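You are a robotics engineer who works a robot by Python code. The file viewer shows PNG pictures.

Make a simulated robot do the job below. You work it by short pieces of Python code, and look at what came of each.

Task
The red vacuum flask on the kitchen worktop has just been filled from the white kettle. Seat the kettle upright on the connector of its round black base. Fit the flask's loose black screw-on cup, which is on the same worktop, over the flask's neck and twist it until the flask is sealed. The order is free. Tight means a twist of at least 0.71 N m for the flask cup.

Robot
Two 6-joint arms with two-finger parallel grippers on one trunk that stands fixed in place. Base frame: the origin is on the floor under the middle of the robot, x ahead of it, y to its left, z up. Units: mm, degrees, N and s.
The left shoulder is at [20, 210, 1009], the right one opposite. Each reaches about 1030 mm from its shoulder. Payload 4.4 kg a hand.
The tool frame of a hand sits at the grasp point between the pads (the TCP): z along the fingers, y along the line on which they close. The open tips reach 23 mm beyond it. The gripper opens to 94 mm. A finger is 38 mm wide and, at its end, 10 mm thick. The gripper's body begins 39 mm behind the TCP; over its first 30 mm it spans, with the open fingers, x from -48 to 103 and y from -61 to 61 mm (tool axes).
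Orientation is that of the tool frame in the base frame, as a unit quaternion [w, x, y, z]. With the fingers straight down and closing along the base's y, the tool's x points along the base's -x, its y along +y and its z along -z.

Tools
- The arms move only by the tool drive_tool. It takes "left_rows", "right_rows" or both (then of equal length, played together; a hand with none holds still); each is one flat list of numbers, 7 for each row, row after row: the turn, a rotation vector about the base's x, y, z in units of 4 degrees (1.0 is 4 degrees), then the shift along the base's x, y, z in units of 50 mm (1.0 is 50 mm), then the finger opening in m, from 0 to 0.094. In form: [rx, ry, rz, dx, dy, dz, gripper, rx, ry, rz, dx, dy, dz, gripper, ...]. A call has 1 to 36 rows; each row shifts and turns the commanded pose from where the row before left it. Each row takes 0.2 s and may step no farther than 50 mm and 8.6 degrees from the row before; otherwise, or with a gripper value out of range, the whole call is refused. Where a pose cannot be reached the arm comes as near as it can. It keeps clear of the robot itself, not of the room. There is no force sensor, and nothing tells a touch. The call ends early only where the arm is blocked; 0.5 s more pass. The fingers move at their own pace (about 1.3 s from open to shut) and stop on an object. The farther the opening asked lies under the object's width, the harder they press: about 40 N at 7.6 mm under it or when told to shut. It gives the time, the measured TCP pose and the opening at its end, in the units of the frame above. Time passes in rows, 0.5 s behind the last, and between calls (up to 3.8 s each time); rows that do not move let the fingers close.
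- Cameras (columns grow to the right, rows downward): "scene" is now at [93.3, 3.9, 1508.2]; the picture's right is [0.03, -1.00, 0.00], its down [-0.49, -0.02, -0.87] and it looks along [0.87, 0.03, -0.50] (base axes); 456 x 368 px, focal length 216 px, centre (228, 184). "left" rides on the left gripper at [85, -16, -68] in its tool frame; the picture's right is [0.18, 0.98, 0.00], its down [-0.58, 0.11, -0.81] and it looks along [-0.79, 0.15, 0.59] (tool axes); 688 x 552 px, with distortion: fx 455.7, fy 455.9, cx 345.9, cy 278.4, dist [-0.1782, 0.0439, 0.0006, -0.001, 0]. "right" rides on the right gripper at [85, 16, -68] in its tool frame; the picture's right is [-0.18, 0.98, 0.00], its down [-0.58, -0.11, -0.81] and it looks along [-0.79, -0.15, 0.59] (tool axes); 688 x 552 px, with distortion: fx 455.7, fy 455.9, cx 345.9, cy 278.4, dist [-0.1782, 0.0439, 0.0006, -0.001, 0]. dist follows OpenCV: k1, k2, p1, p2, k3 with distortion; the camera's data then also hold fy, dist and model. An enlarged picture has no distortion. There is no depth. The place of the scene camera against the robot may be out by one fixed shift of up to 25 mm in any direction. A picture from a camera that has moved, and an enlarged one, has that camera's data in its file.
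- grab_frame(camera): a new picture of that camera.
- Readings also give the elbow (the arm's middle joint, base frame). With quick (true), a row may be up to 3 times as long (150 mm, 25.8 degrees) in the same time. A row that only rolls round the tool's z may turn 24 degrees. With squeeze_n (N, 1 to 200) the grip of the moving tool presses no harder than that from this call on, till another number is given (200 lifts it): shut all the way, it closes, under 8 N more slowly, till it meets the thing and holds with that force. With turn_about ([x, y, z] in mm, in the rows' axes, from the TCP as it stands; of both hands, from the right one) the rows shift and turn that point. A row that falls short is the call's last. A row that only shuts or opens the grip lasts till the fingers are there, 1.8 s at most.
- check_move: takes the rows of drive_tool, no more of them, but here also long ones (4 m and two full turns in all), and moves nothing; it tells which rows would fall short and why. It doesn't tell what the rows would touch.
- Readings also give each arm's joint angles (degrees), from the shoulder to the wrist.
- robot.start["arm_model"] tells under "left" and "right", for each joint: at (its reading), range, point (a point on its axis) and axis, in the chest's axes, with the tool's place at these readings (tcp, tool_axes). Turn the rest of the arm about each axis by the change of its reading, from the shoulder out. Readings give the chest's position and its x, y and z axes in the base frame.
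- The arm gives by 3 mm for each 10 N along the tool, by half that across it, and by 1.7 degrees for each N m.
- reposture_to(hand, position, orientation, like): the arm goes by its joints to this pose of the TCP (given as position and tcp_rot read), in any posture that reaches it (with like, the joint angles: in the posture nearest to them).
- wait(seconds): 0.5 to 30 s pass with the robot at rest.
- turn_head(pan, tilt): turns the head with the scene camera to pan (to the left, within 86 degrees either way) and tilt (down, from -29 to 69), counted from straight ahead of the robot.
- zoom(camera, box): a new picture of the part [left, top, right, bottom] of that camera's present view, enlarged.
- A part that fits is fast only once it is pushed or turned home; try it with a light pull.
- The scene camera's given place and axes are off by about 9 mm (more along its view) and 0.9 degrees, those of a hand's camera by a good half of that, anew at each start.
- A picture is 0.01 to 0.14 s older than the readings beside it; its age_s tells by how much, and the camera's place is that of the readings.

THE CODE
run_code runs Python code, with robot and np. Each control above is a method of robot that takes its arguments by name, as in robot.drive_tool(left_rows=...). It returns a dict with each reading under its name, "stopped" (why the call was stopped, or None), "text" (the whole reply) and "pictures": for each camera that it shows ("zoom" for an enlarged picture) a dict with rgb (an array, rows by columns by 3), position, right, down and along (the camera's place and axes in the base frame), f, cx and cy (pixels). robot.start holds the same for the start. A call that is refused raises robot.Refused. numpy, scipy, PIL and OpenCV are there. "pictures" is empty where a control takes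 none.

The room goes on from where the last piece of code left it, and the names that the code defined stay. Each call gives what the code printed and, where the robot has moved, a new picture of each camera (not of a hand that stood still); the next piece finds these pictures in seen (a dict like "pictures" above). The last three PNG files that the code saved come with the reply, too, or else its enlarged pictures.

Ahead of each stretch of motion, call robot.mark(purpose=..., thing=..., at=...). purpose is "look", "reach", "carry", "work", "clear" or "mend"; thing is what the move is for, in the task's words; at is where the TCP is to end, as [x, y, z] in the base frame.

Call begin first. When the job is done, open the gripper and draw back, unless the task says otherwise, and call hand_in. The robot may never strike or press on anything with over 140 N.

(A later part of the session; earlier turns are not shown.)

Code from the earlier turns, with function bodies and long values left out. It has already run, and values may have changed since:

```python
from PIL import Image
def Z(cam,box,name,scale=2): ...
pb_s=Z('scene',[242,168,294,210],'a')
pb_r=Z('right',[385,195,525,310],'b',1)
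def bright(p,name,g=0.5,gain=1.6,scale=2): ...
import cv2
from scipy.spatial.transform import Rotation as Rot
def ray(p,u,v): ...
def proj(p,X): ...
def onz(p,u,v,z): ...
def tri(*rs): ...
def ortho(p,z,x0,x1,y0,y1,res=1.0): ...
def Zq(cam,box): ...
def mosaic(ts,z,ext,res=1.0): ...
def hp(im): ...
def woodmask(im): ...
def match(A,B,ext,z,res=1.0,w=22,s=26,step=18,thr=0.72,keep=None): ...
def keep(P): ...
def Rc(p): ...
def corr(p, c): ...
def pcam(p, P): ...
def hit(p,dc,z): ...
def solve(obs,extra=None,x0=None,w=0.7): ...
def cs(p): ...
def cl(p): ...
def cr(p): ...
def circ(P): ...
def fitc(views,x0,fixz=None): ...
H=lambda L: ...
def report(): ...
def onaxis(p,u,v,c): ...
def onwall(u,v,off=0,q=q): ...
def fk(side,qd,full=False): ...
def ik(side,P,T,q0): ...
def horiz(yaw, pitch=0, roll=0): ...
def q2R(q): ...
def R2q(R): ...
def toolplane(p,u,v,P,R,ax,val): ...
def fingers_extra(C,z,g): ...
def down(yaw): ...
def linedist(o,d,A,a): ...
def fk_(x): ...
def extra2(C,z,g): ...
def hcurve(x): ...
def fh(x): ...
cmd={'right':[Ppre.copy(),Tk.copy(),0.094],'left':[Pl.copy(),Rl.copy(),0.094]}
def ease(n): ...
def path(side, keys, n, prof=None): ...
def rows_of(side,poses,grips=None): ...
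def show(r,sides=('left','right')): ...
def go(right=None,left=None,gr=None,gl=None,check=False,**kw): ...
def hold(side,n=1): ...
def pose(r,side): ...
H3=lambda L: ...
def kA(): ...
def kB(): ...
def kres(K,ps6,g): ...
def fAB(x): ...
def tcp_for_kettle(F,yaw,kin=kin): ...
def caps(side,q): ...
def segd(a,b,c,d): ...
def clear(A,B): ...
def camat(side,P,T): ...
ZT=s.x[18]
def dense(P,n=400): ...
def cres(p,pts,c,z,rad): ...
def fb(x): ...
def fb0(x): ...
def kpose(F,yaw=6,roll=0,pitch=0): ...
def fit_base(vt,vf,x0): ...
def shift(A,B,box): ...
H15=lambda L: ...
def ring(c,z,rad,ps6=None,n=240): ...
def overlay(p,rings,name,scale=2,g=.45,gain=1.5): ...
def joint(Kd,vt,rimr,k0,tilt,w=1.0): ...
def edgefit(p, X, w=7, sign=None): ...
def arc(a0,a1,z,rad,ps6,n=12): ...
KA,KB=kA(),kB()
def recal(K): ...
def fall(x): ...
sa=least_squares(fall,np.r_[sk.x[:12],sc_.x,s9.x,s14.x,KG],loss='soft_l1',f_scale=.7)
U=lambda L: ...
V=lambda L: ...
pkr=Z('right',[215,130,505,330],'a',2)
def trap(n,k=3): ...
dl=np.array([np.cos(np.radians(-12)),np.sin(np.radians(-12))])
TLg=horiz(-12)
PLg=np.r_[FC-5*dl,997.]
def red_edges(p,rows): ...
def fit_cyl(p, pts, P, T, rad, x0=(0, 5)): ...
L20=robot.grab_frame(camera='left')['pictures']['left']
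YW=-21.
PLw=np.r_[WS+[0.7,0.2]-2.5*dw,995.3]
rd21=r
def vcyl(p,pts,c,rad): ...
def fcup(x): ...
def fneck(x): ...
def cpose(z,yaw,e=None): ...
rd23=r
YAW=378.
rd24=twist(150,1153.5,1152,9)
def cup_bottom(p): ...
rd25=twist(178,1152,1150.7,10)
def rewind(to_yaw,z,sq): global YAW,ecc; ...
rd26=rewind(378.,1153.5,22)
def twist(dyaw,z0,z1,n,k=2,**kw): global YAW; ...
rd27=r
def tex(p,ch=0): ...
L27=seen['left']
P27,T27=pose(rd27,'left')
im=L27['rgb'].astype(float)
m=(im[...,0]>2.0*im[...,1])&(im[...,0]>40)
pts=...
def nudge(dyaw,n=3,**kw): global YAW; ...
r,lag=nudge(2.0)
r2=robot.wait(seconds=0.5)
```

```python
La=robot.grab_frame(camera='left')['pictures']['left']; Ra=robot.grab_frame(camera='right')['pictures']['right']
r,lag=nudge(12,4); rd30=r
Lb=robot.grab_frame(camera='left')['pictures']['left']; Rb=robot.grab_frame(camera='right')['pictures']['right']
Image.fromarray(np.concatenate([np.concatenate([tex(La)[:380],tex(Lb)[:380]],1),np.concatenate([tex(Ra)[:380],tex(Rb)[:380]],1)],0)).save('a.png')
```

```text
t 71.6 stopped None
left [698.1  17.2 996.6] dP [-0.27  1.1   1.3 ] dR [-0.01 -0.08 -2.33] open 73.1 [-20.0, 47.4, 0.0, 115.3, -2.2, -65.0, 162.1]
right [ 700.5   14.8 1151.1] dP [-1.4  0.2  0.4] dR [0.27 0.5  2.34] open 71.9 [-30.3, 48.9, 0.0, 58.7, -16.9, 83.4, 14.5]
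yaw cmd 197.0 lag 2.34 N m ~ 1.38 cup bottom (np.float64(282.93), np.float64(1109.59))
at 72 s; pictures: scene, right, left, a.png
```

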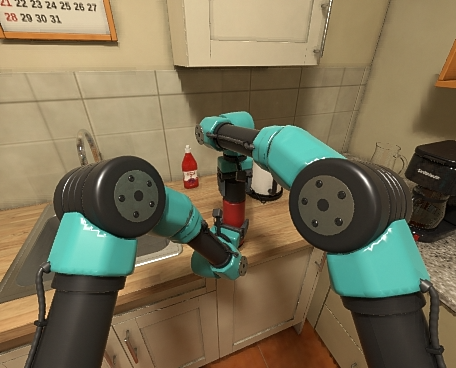

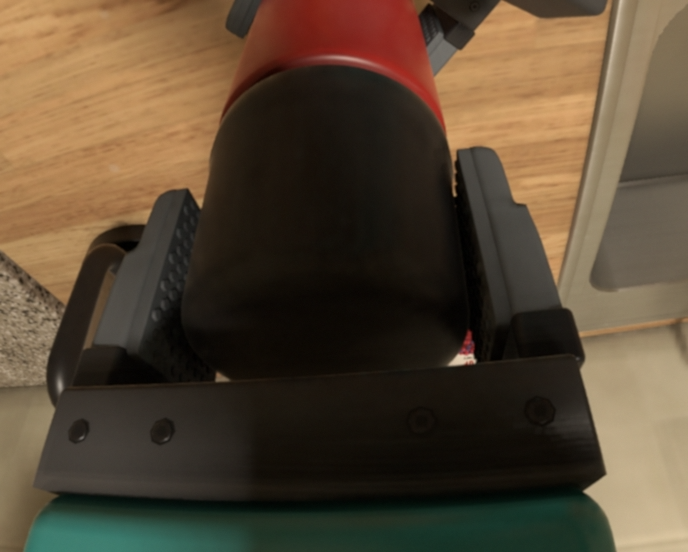

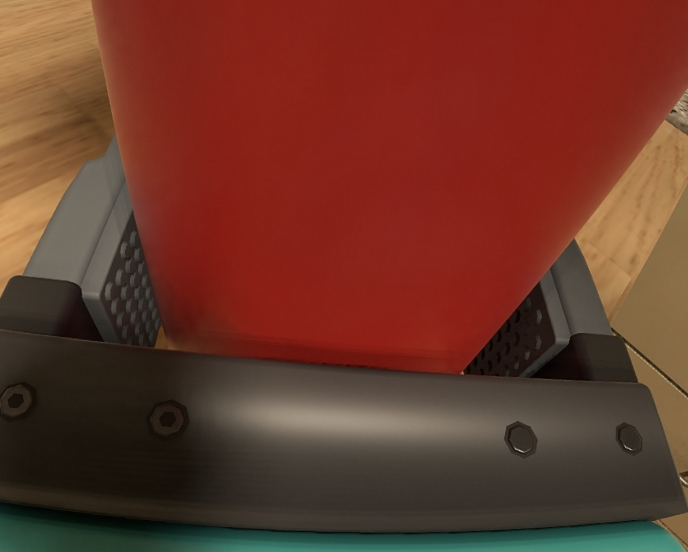

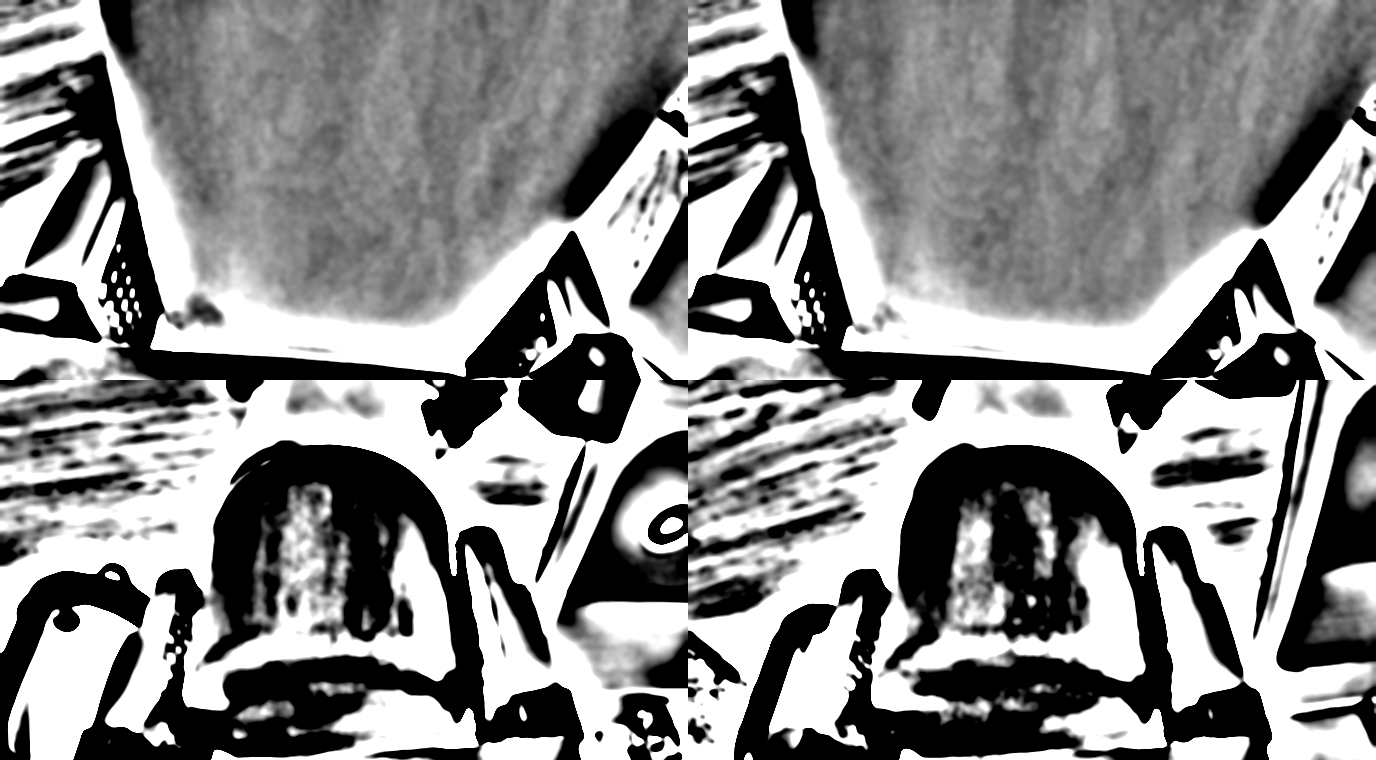

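```python
P,T,_=cmd['right']; Tu=down(YAW+2.3)
Ppark=np.array([540,-215,1270.])
robot.mark(purpose='clear',thing="flask's black screw-on cup",at=[float(a) for a in Ppark])
cmd['right'][1]=T
ps_=[(P,Tu),(P,Tu),(P,Tu)]
save=cmd['right']; cmd['right']=[P,Tu,0.094]
ps_+=path('right',[(P+[0,0,58],Tu),(P+[-25,-35,92],down(YAW)),(Ppark,down(180))],14); cmd['right']=save
ck=robot.check_move(right_rows=rows_of('right',ps_,0.094))['text']; print(ck); assert 'every row' in ck
print([p.round().tolist() for p,_ in ps_[3:10]])
r=go(right=ps_,gr=0.094); rd31=r; show(r,['left'])
p=Z('scene',[205,170,263,240],'a',3); bright(p,'a',.65,1.2,3); pfin=p
print(cup_bottom(Zq('scene',[210,172,258,212])))
L31=robot.grab_frame(camera='left')['pictures']['left']; P31,T31=pose(r,'left')
im=L31['rgb'].astype(float); m=(im[...,0]>2.0*im[...,1])&(im[...,0]>40)
pts=[(np.where(m[v])[0].min()-.5,v) for v in (65,85,125,160,200)]+[(np.where(m[v])[0].max()+.5,v) for v in (100,135,170,205,240)]
print(fit_cyl(cl(L31),pts,P31,T31,38.1))
```

```text
every row is in reach
[[702.0, 15.0, 1156.0], [702.0, 15.0, 1171.0], [702.0, 15.0, 1192.0], [701.0, 13.0, 1215.0], [684.0, -10.0, 1238.0], [665.0, -37.0, 1248.0], [644.0, -66.0, 1255.0]]
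t 75.5 stopped None
right [ 541.2 -214.  1269.8] dP [ 1.2  1.  -0.2] dR [ 0.34 -0.    0.34] open 94.1 [-22.7, 15.1, 0.0, 88.9, -18.4, 84.3, 25.5]
t 75.5 stopped None
left [697.7  17.6 996.2] dP [-0.67  1.5   0.9 ] dR [ 0.06 -0.09  0.06] open 73.1 [-20.6, 47.6, 0.0, 115.0, 0.7, -65.7, 160.9]
a {'position': array([  93.3,    3.9, 1508.2]), 'right': array([ 0.03, -1.  ,  0.  ]), 'down': array([-0.49, -0.02, -0.87]), 'along': array([ 0.87,  0.03, -0.5 ]), 'f': 1135.8, 'cx': 196.5, 'cy': 73.6, 'age_s': 0.028, 'rgb': (368, 456, 3)}
(np.float64(289.35), np.float64(1107.01))
(array([0.88, 0.78]), array([0.55, 0.55]), array([-0.03, -0.11,  0.13,  0.08, -0.07, -0.01,  0.02, -0.01,  0.01,  0.  ,  0.05,  0.05]))
at 75 s; pictures: scene, right, left, a.png
```

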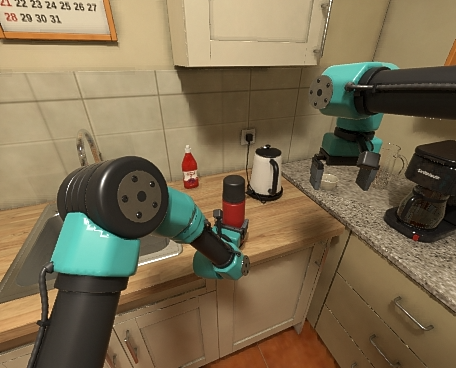

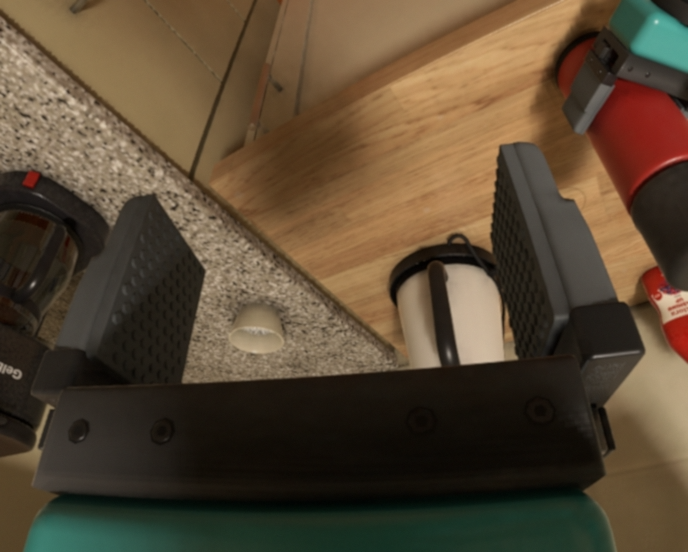

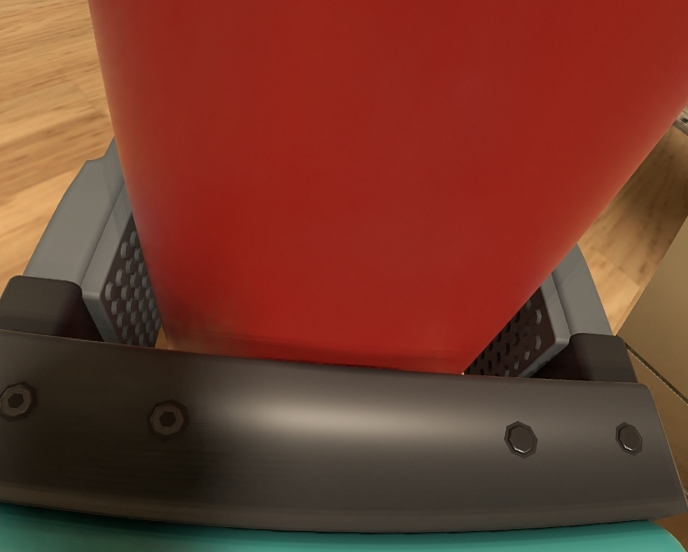

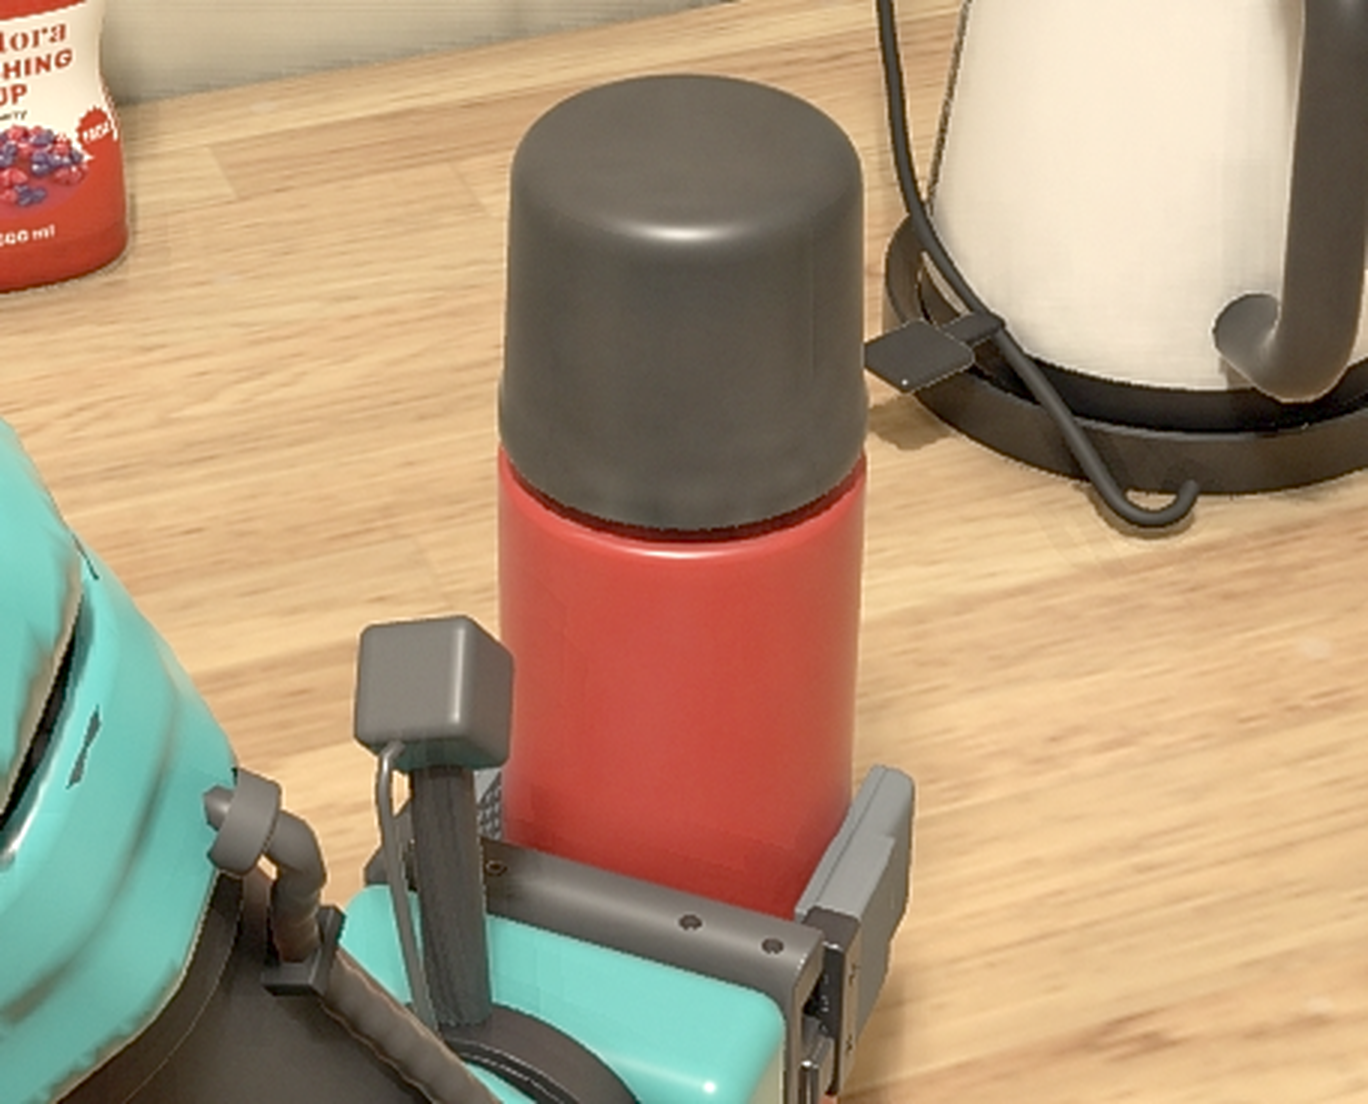

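```python
PLe=np.r_[PLg[:2],995.3]
pl=path('left',[(PLw+[18,3,13],horiz(YW+.5)),(np.array([860,48,1012.]),horiz(-16)),(PLe+[-18,1,12],TLg),(PLe,TLg)],18)
ck=robot.check_move(left_rows=rows_of('left',pl))['text']; print(ck); assert 'every row' in ck
robot.mark(purpose='carry',thing='red vacuum flask',at=[float(a) for a in PLe])
r=go(left=pl); rd32=r
p=Z('scene',[190,130,260,205],'a',3); bright(p,'a',.7,1.1,3)
```

```text
every row is in reach
t 79.5 stopped None
left [1021.8   68.8  996.2] dP [-0.31  0.46  0.9 ] dR [ 0.01  0.08 -0.17] open 73.1 [-11.3, 80.5, 0.0, 28.7, -0.3, -15.1, 160.6]
a {'position': array([  93.4,    3.9, 1508.1]), 'right': array([ 0.03, -1.  ,  0.  ]), 'down': array([-0.49, -0.02, -0.87]), 'along': array([ 0.87,  0.03, -0.5 ]), 'f': 1060.1, 'cx': 242.7, 'cy': 265.0, 'age_s': 0.029, 'rgb': (368, 456, 3)}
at 79 s; pictures: scene, left, a.png
```

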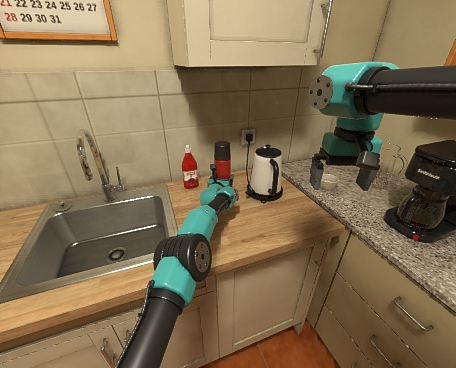

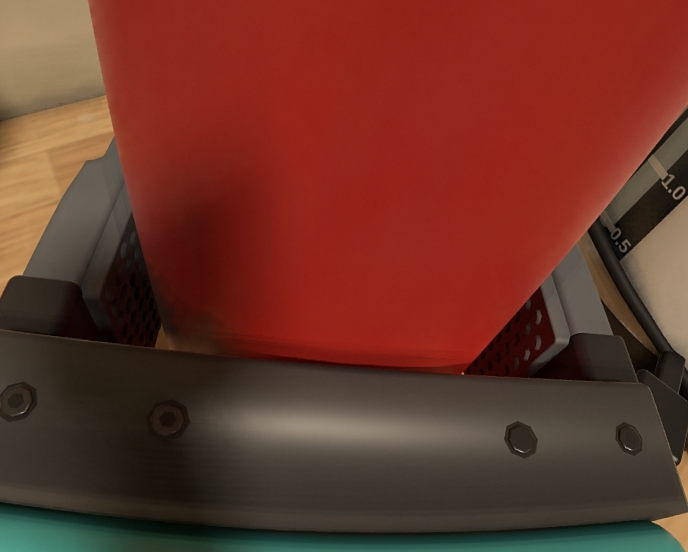

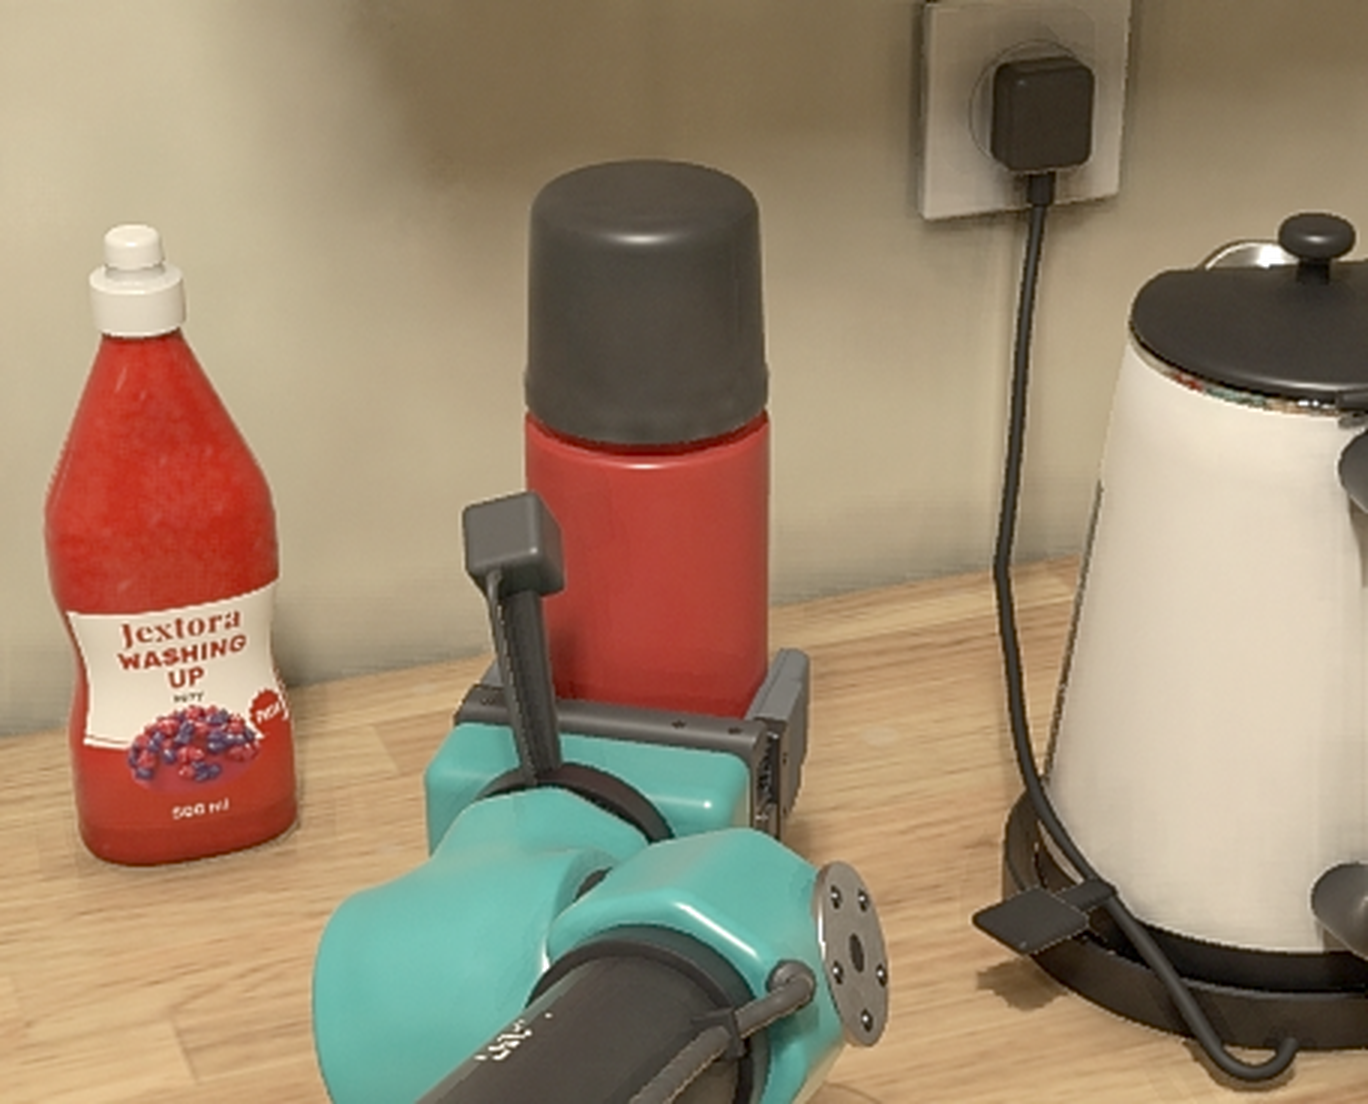

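```python
P,T,_=cmd['left']
Pend=np.array([835.,140,1025])
ps_=[(P,T)]*3+path('left',[(P-np.r_[75*dl,-2],T),(Pend,horiz(-17))],10)
ck=robot.check_move(left_rows=rows_of('left',ps_,0.094))['text']; print(ck); assert 'every row' in ck
robot.mark(purpose='clear',thing='red vacuum flask',at=[float(a) for a in Pend])
r=go(left=ps_,gl=0.094); rd33=r
pe_s=Z('scene',[175,120,300,215],'a',3); bright(pe_s,'a',.7,1.1,3)
pe_l=Z('left',[440,10,688,210],'b',2); bright(pe_l,'b',.55,1.2,2)
```

```text
every row is in reach
t 82.9 stopped None
left [ 834.9  141.8 1024.5] dP [-0.1  1.8 -0.5] dR [ 0.12 -0.26  0.25] open 93.9 [-8.1, 49.0, 0.0, 94.7, -10.3, -48.6, 166.7]
a {'position': array([  93.3,    3.9, 1508.1]), 'right': array([ 0.03, -1.  ,  0.  ]), 'down': array([-0.49, -0.02, -0.87]), 'along': array([ 0.87,  0.03, -0.5 ]), 'f': 788.2, 'cx': 193.3, 'cy': 244.2, 'age_s': 0.03, 'rgb': (368, 456, 3)}
b {'position': array([ 773.2,  176. , 1111.1]), 'right': array([-0.28, -0.94,  0.18]), 'down': array([-0.8 ,  0.13, -0.58]), 'along': array([ 0.53, -0.31, -0.79]), 'f': 997.0, 'cx': -206.5, 'cy': 699.4, 'age_s': 0.047, 'rgb': (548, 688, 3)}
at 83 s; pictures: scene, left, a.png, b.png
```

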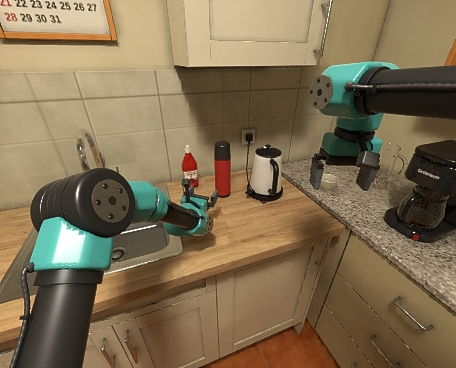

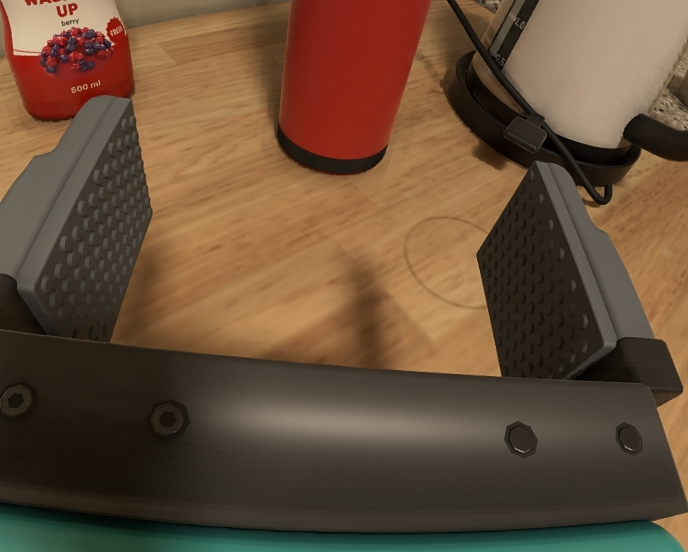

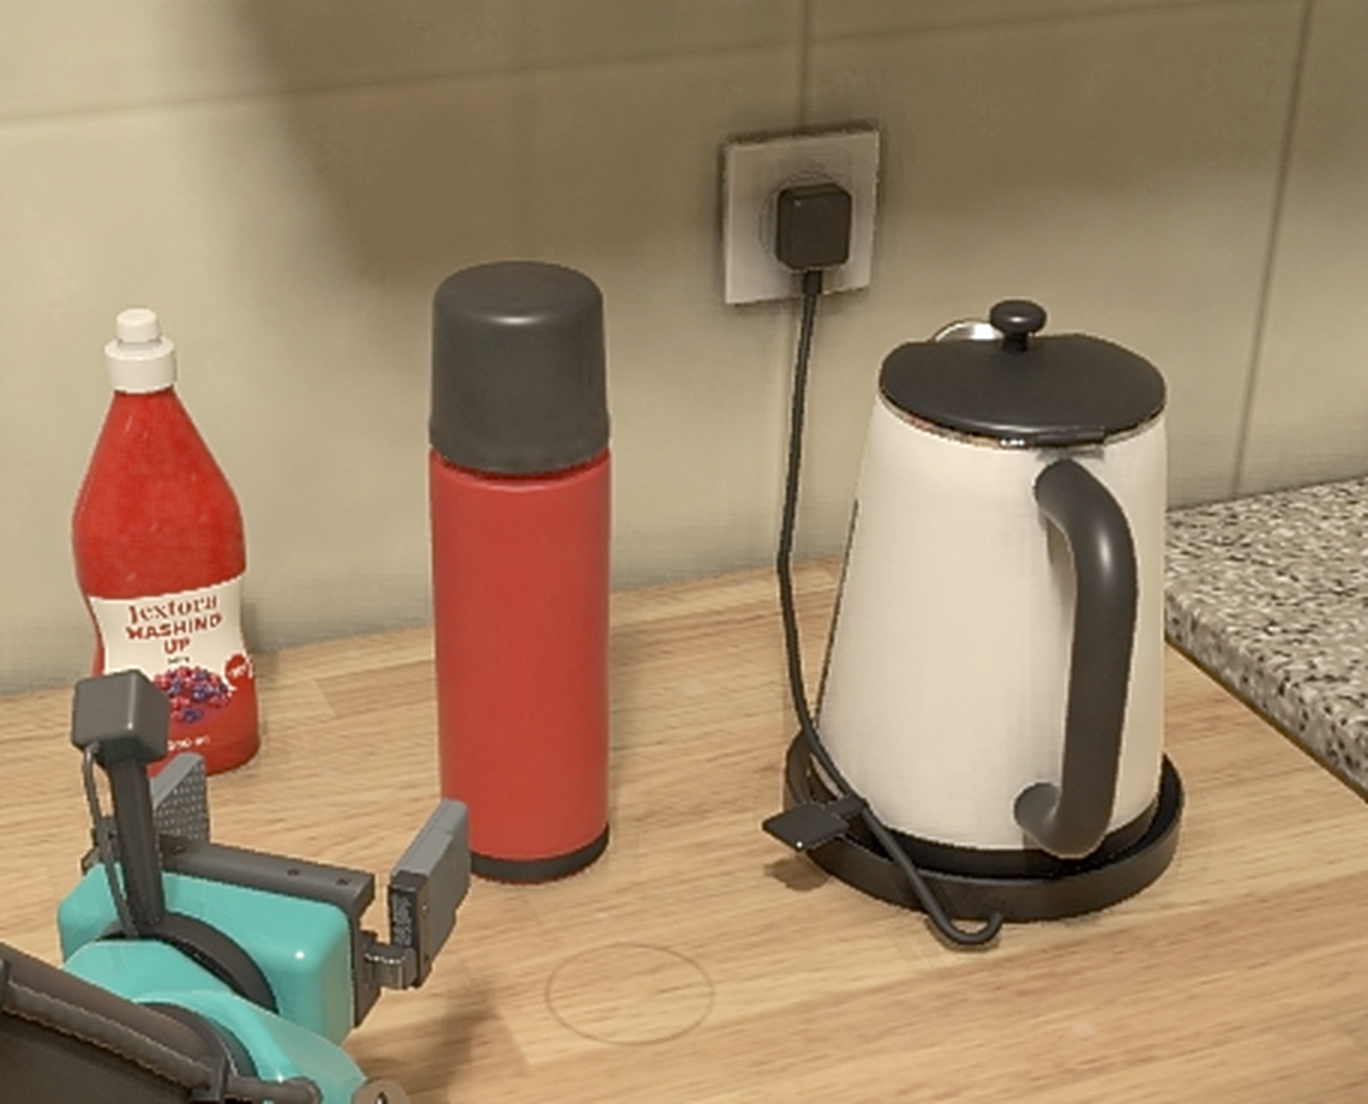

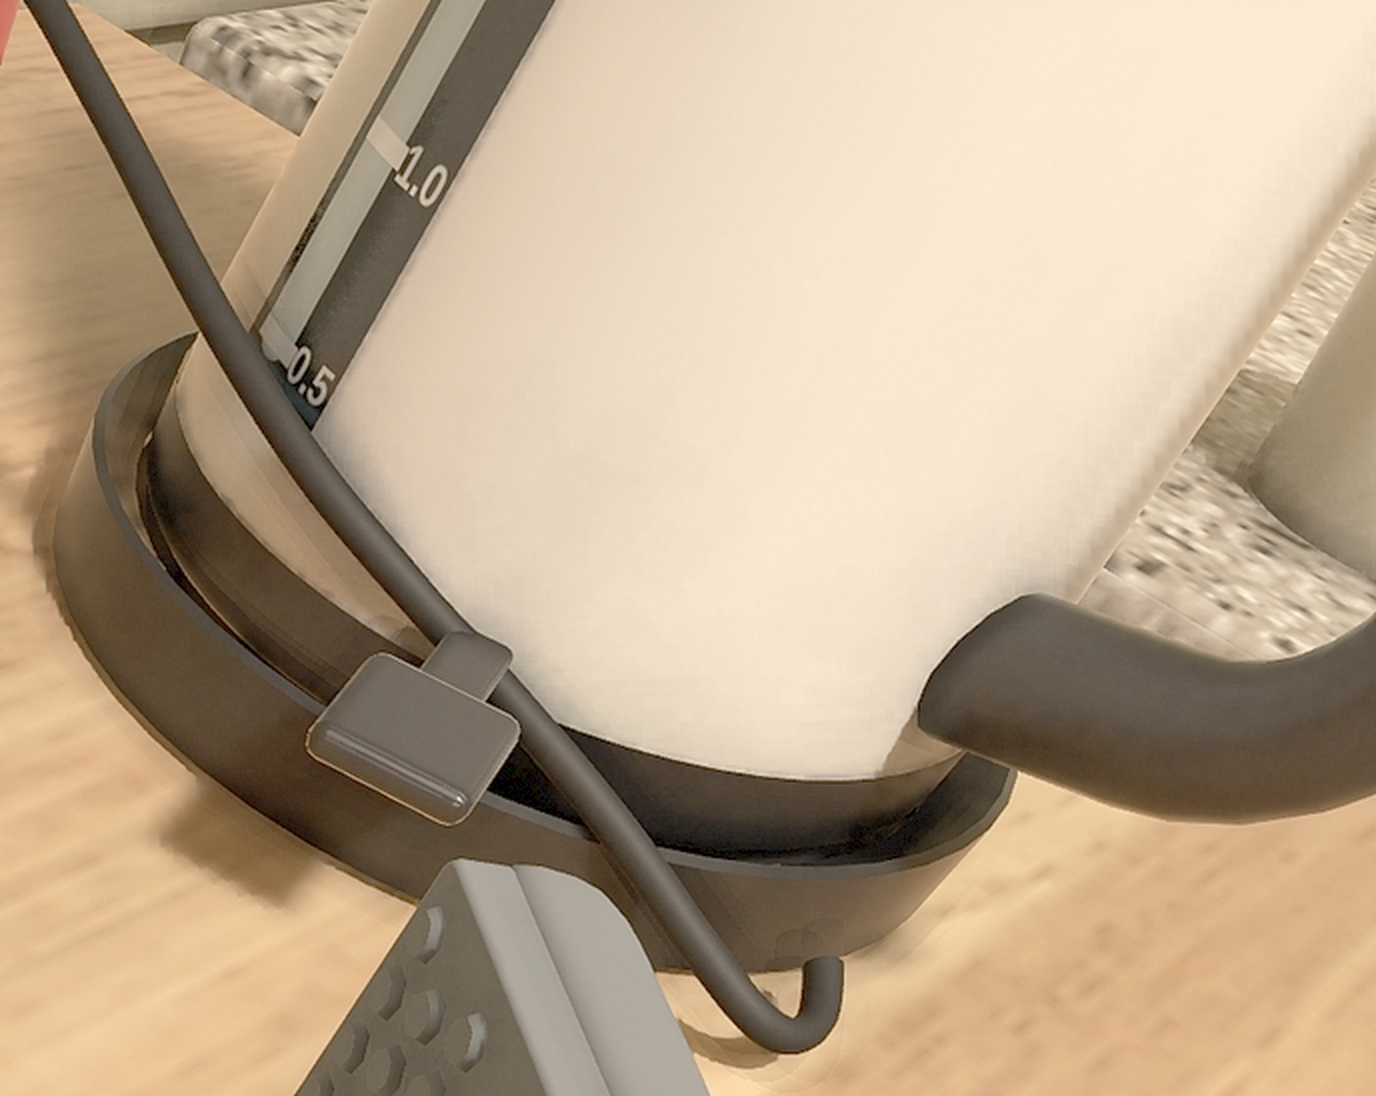

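```python
e1=tri(ray(cl(pe_l),822/2,962/2),ray(cs(pe_s),995/3,917/3),ray(cr(pkr),652/2,752/2)); print('cord end now',e1)
e0=tri(ray(cs(pb_s),576/2,574/2),ray(cr(pb_r),250,148)); print('cord end at start',e0)
a0=np.degrees(np.arctan2(e0[0][1]+156.5,e0[0][0]-1050))%360; a1=np.degrees(np.arctan2(e1[0][1]+140.3,e1[0][0]-1050.6))%360
print('base turned',round(a1-a0,1),'shifted',round(np.hypot(0.6,16.2),1))
print('flask',fitc([(cl(seen['left']),[(279,140),(292,158),(312,169),(337,174),(362,172),(381,162)])],[1025,68,37.6,ZT],911.5)[0])
Rk=Rot.from_rotvec(np.radians(sa.x[27:30])).as_matrix()
print('lever corners in kettle frame now',[(Rk.T@(tri(ray(cl(pe_l),*a),ray(cs(pe_s),*b))[0]-sa.x[24:27])).round(1) for a,b in [((308/2,738/2),(762/3,826/3)),((455/2,818/2),(798/3,852/3))]])
Ra_=Rot.from_rotvec(np.radians(sa.x[3:6])).as_matrix()
print('at start',[(Ra_.T@(tri(*[ray(p,*uv) for p,uv in KA['pts'][k]])[0]-sa.x[:3])).round(1) for k in('l1','l2')])
```

```text
cord end now (array([ 951.2, -136.1,  921.7]), [1.4, 2.0, 2.1])
cord end at start (array([ 953. , -175. ,  923.1]), [0.9, 0.9])
base turned -13.2 shifted 16.2
flask [1024.4   68.1   38.6  911.5]
lever corners in kettle frame now [array([-51.4, 114.3,  18.9]), array([-73.1, 103.2,  18.8])]
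at start [array([-50.8, 114.3,  19.5]), array([-70.3, 102.5,  16.7])]
at 83 s; pictures: none, as the robot has not moved
```

Request:
hand_in()

```text
Handed in.
```

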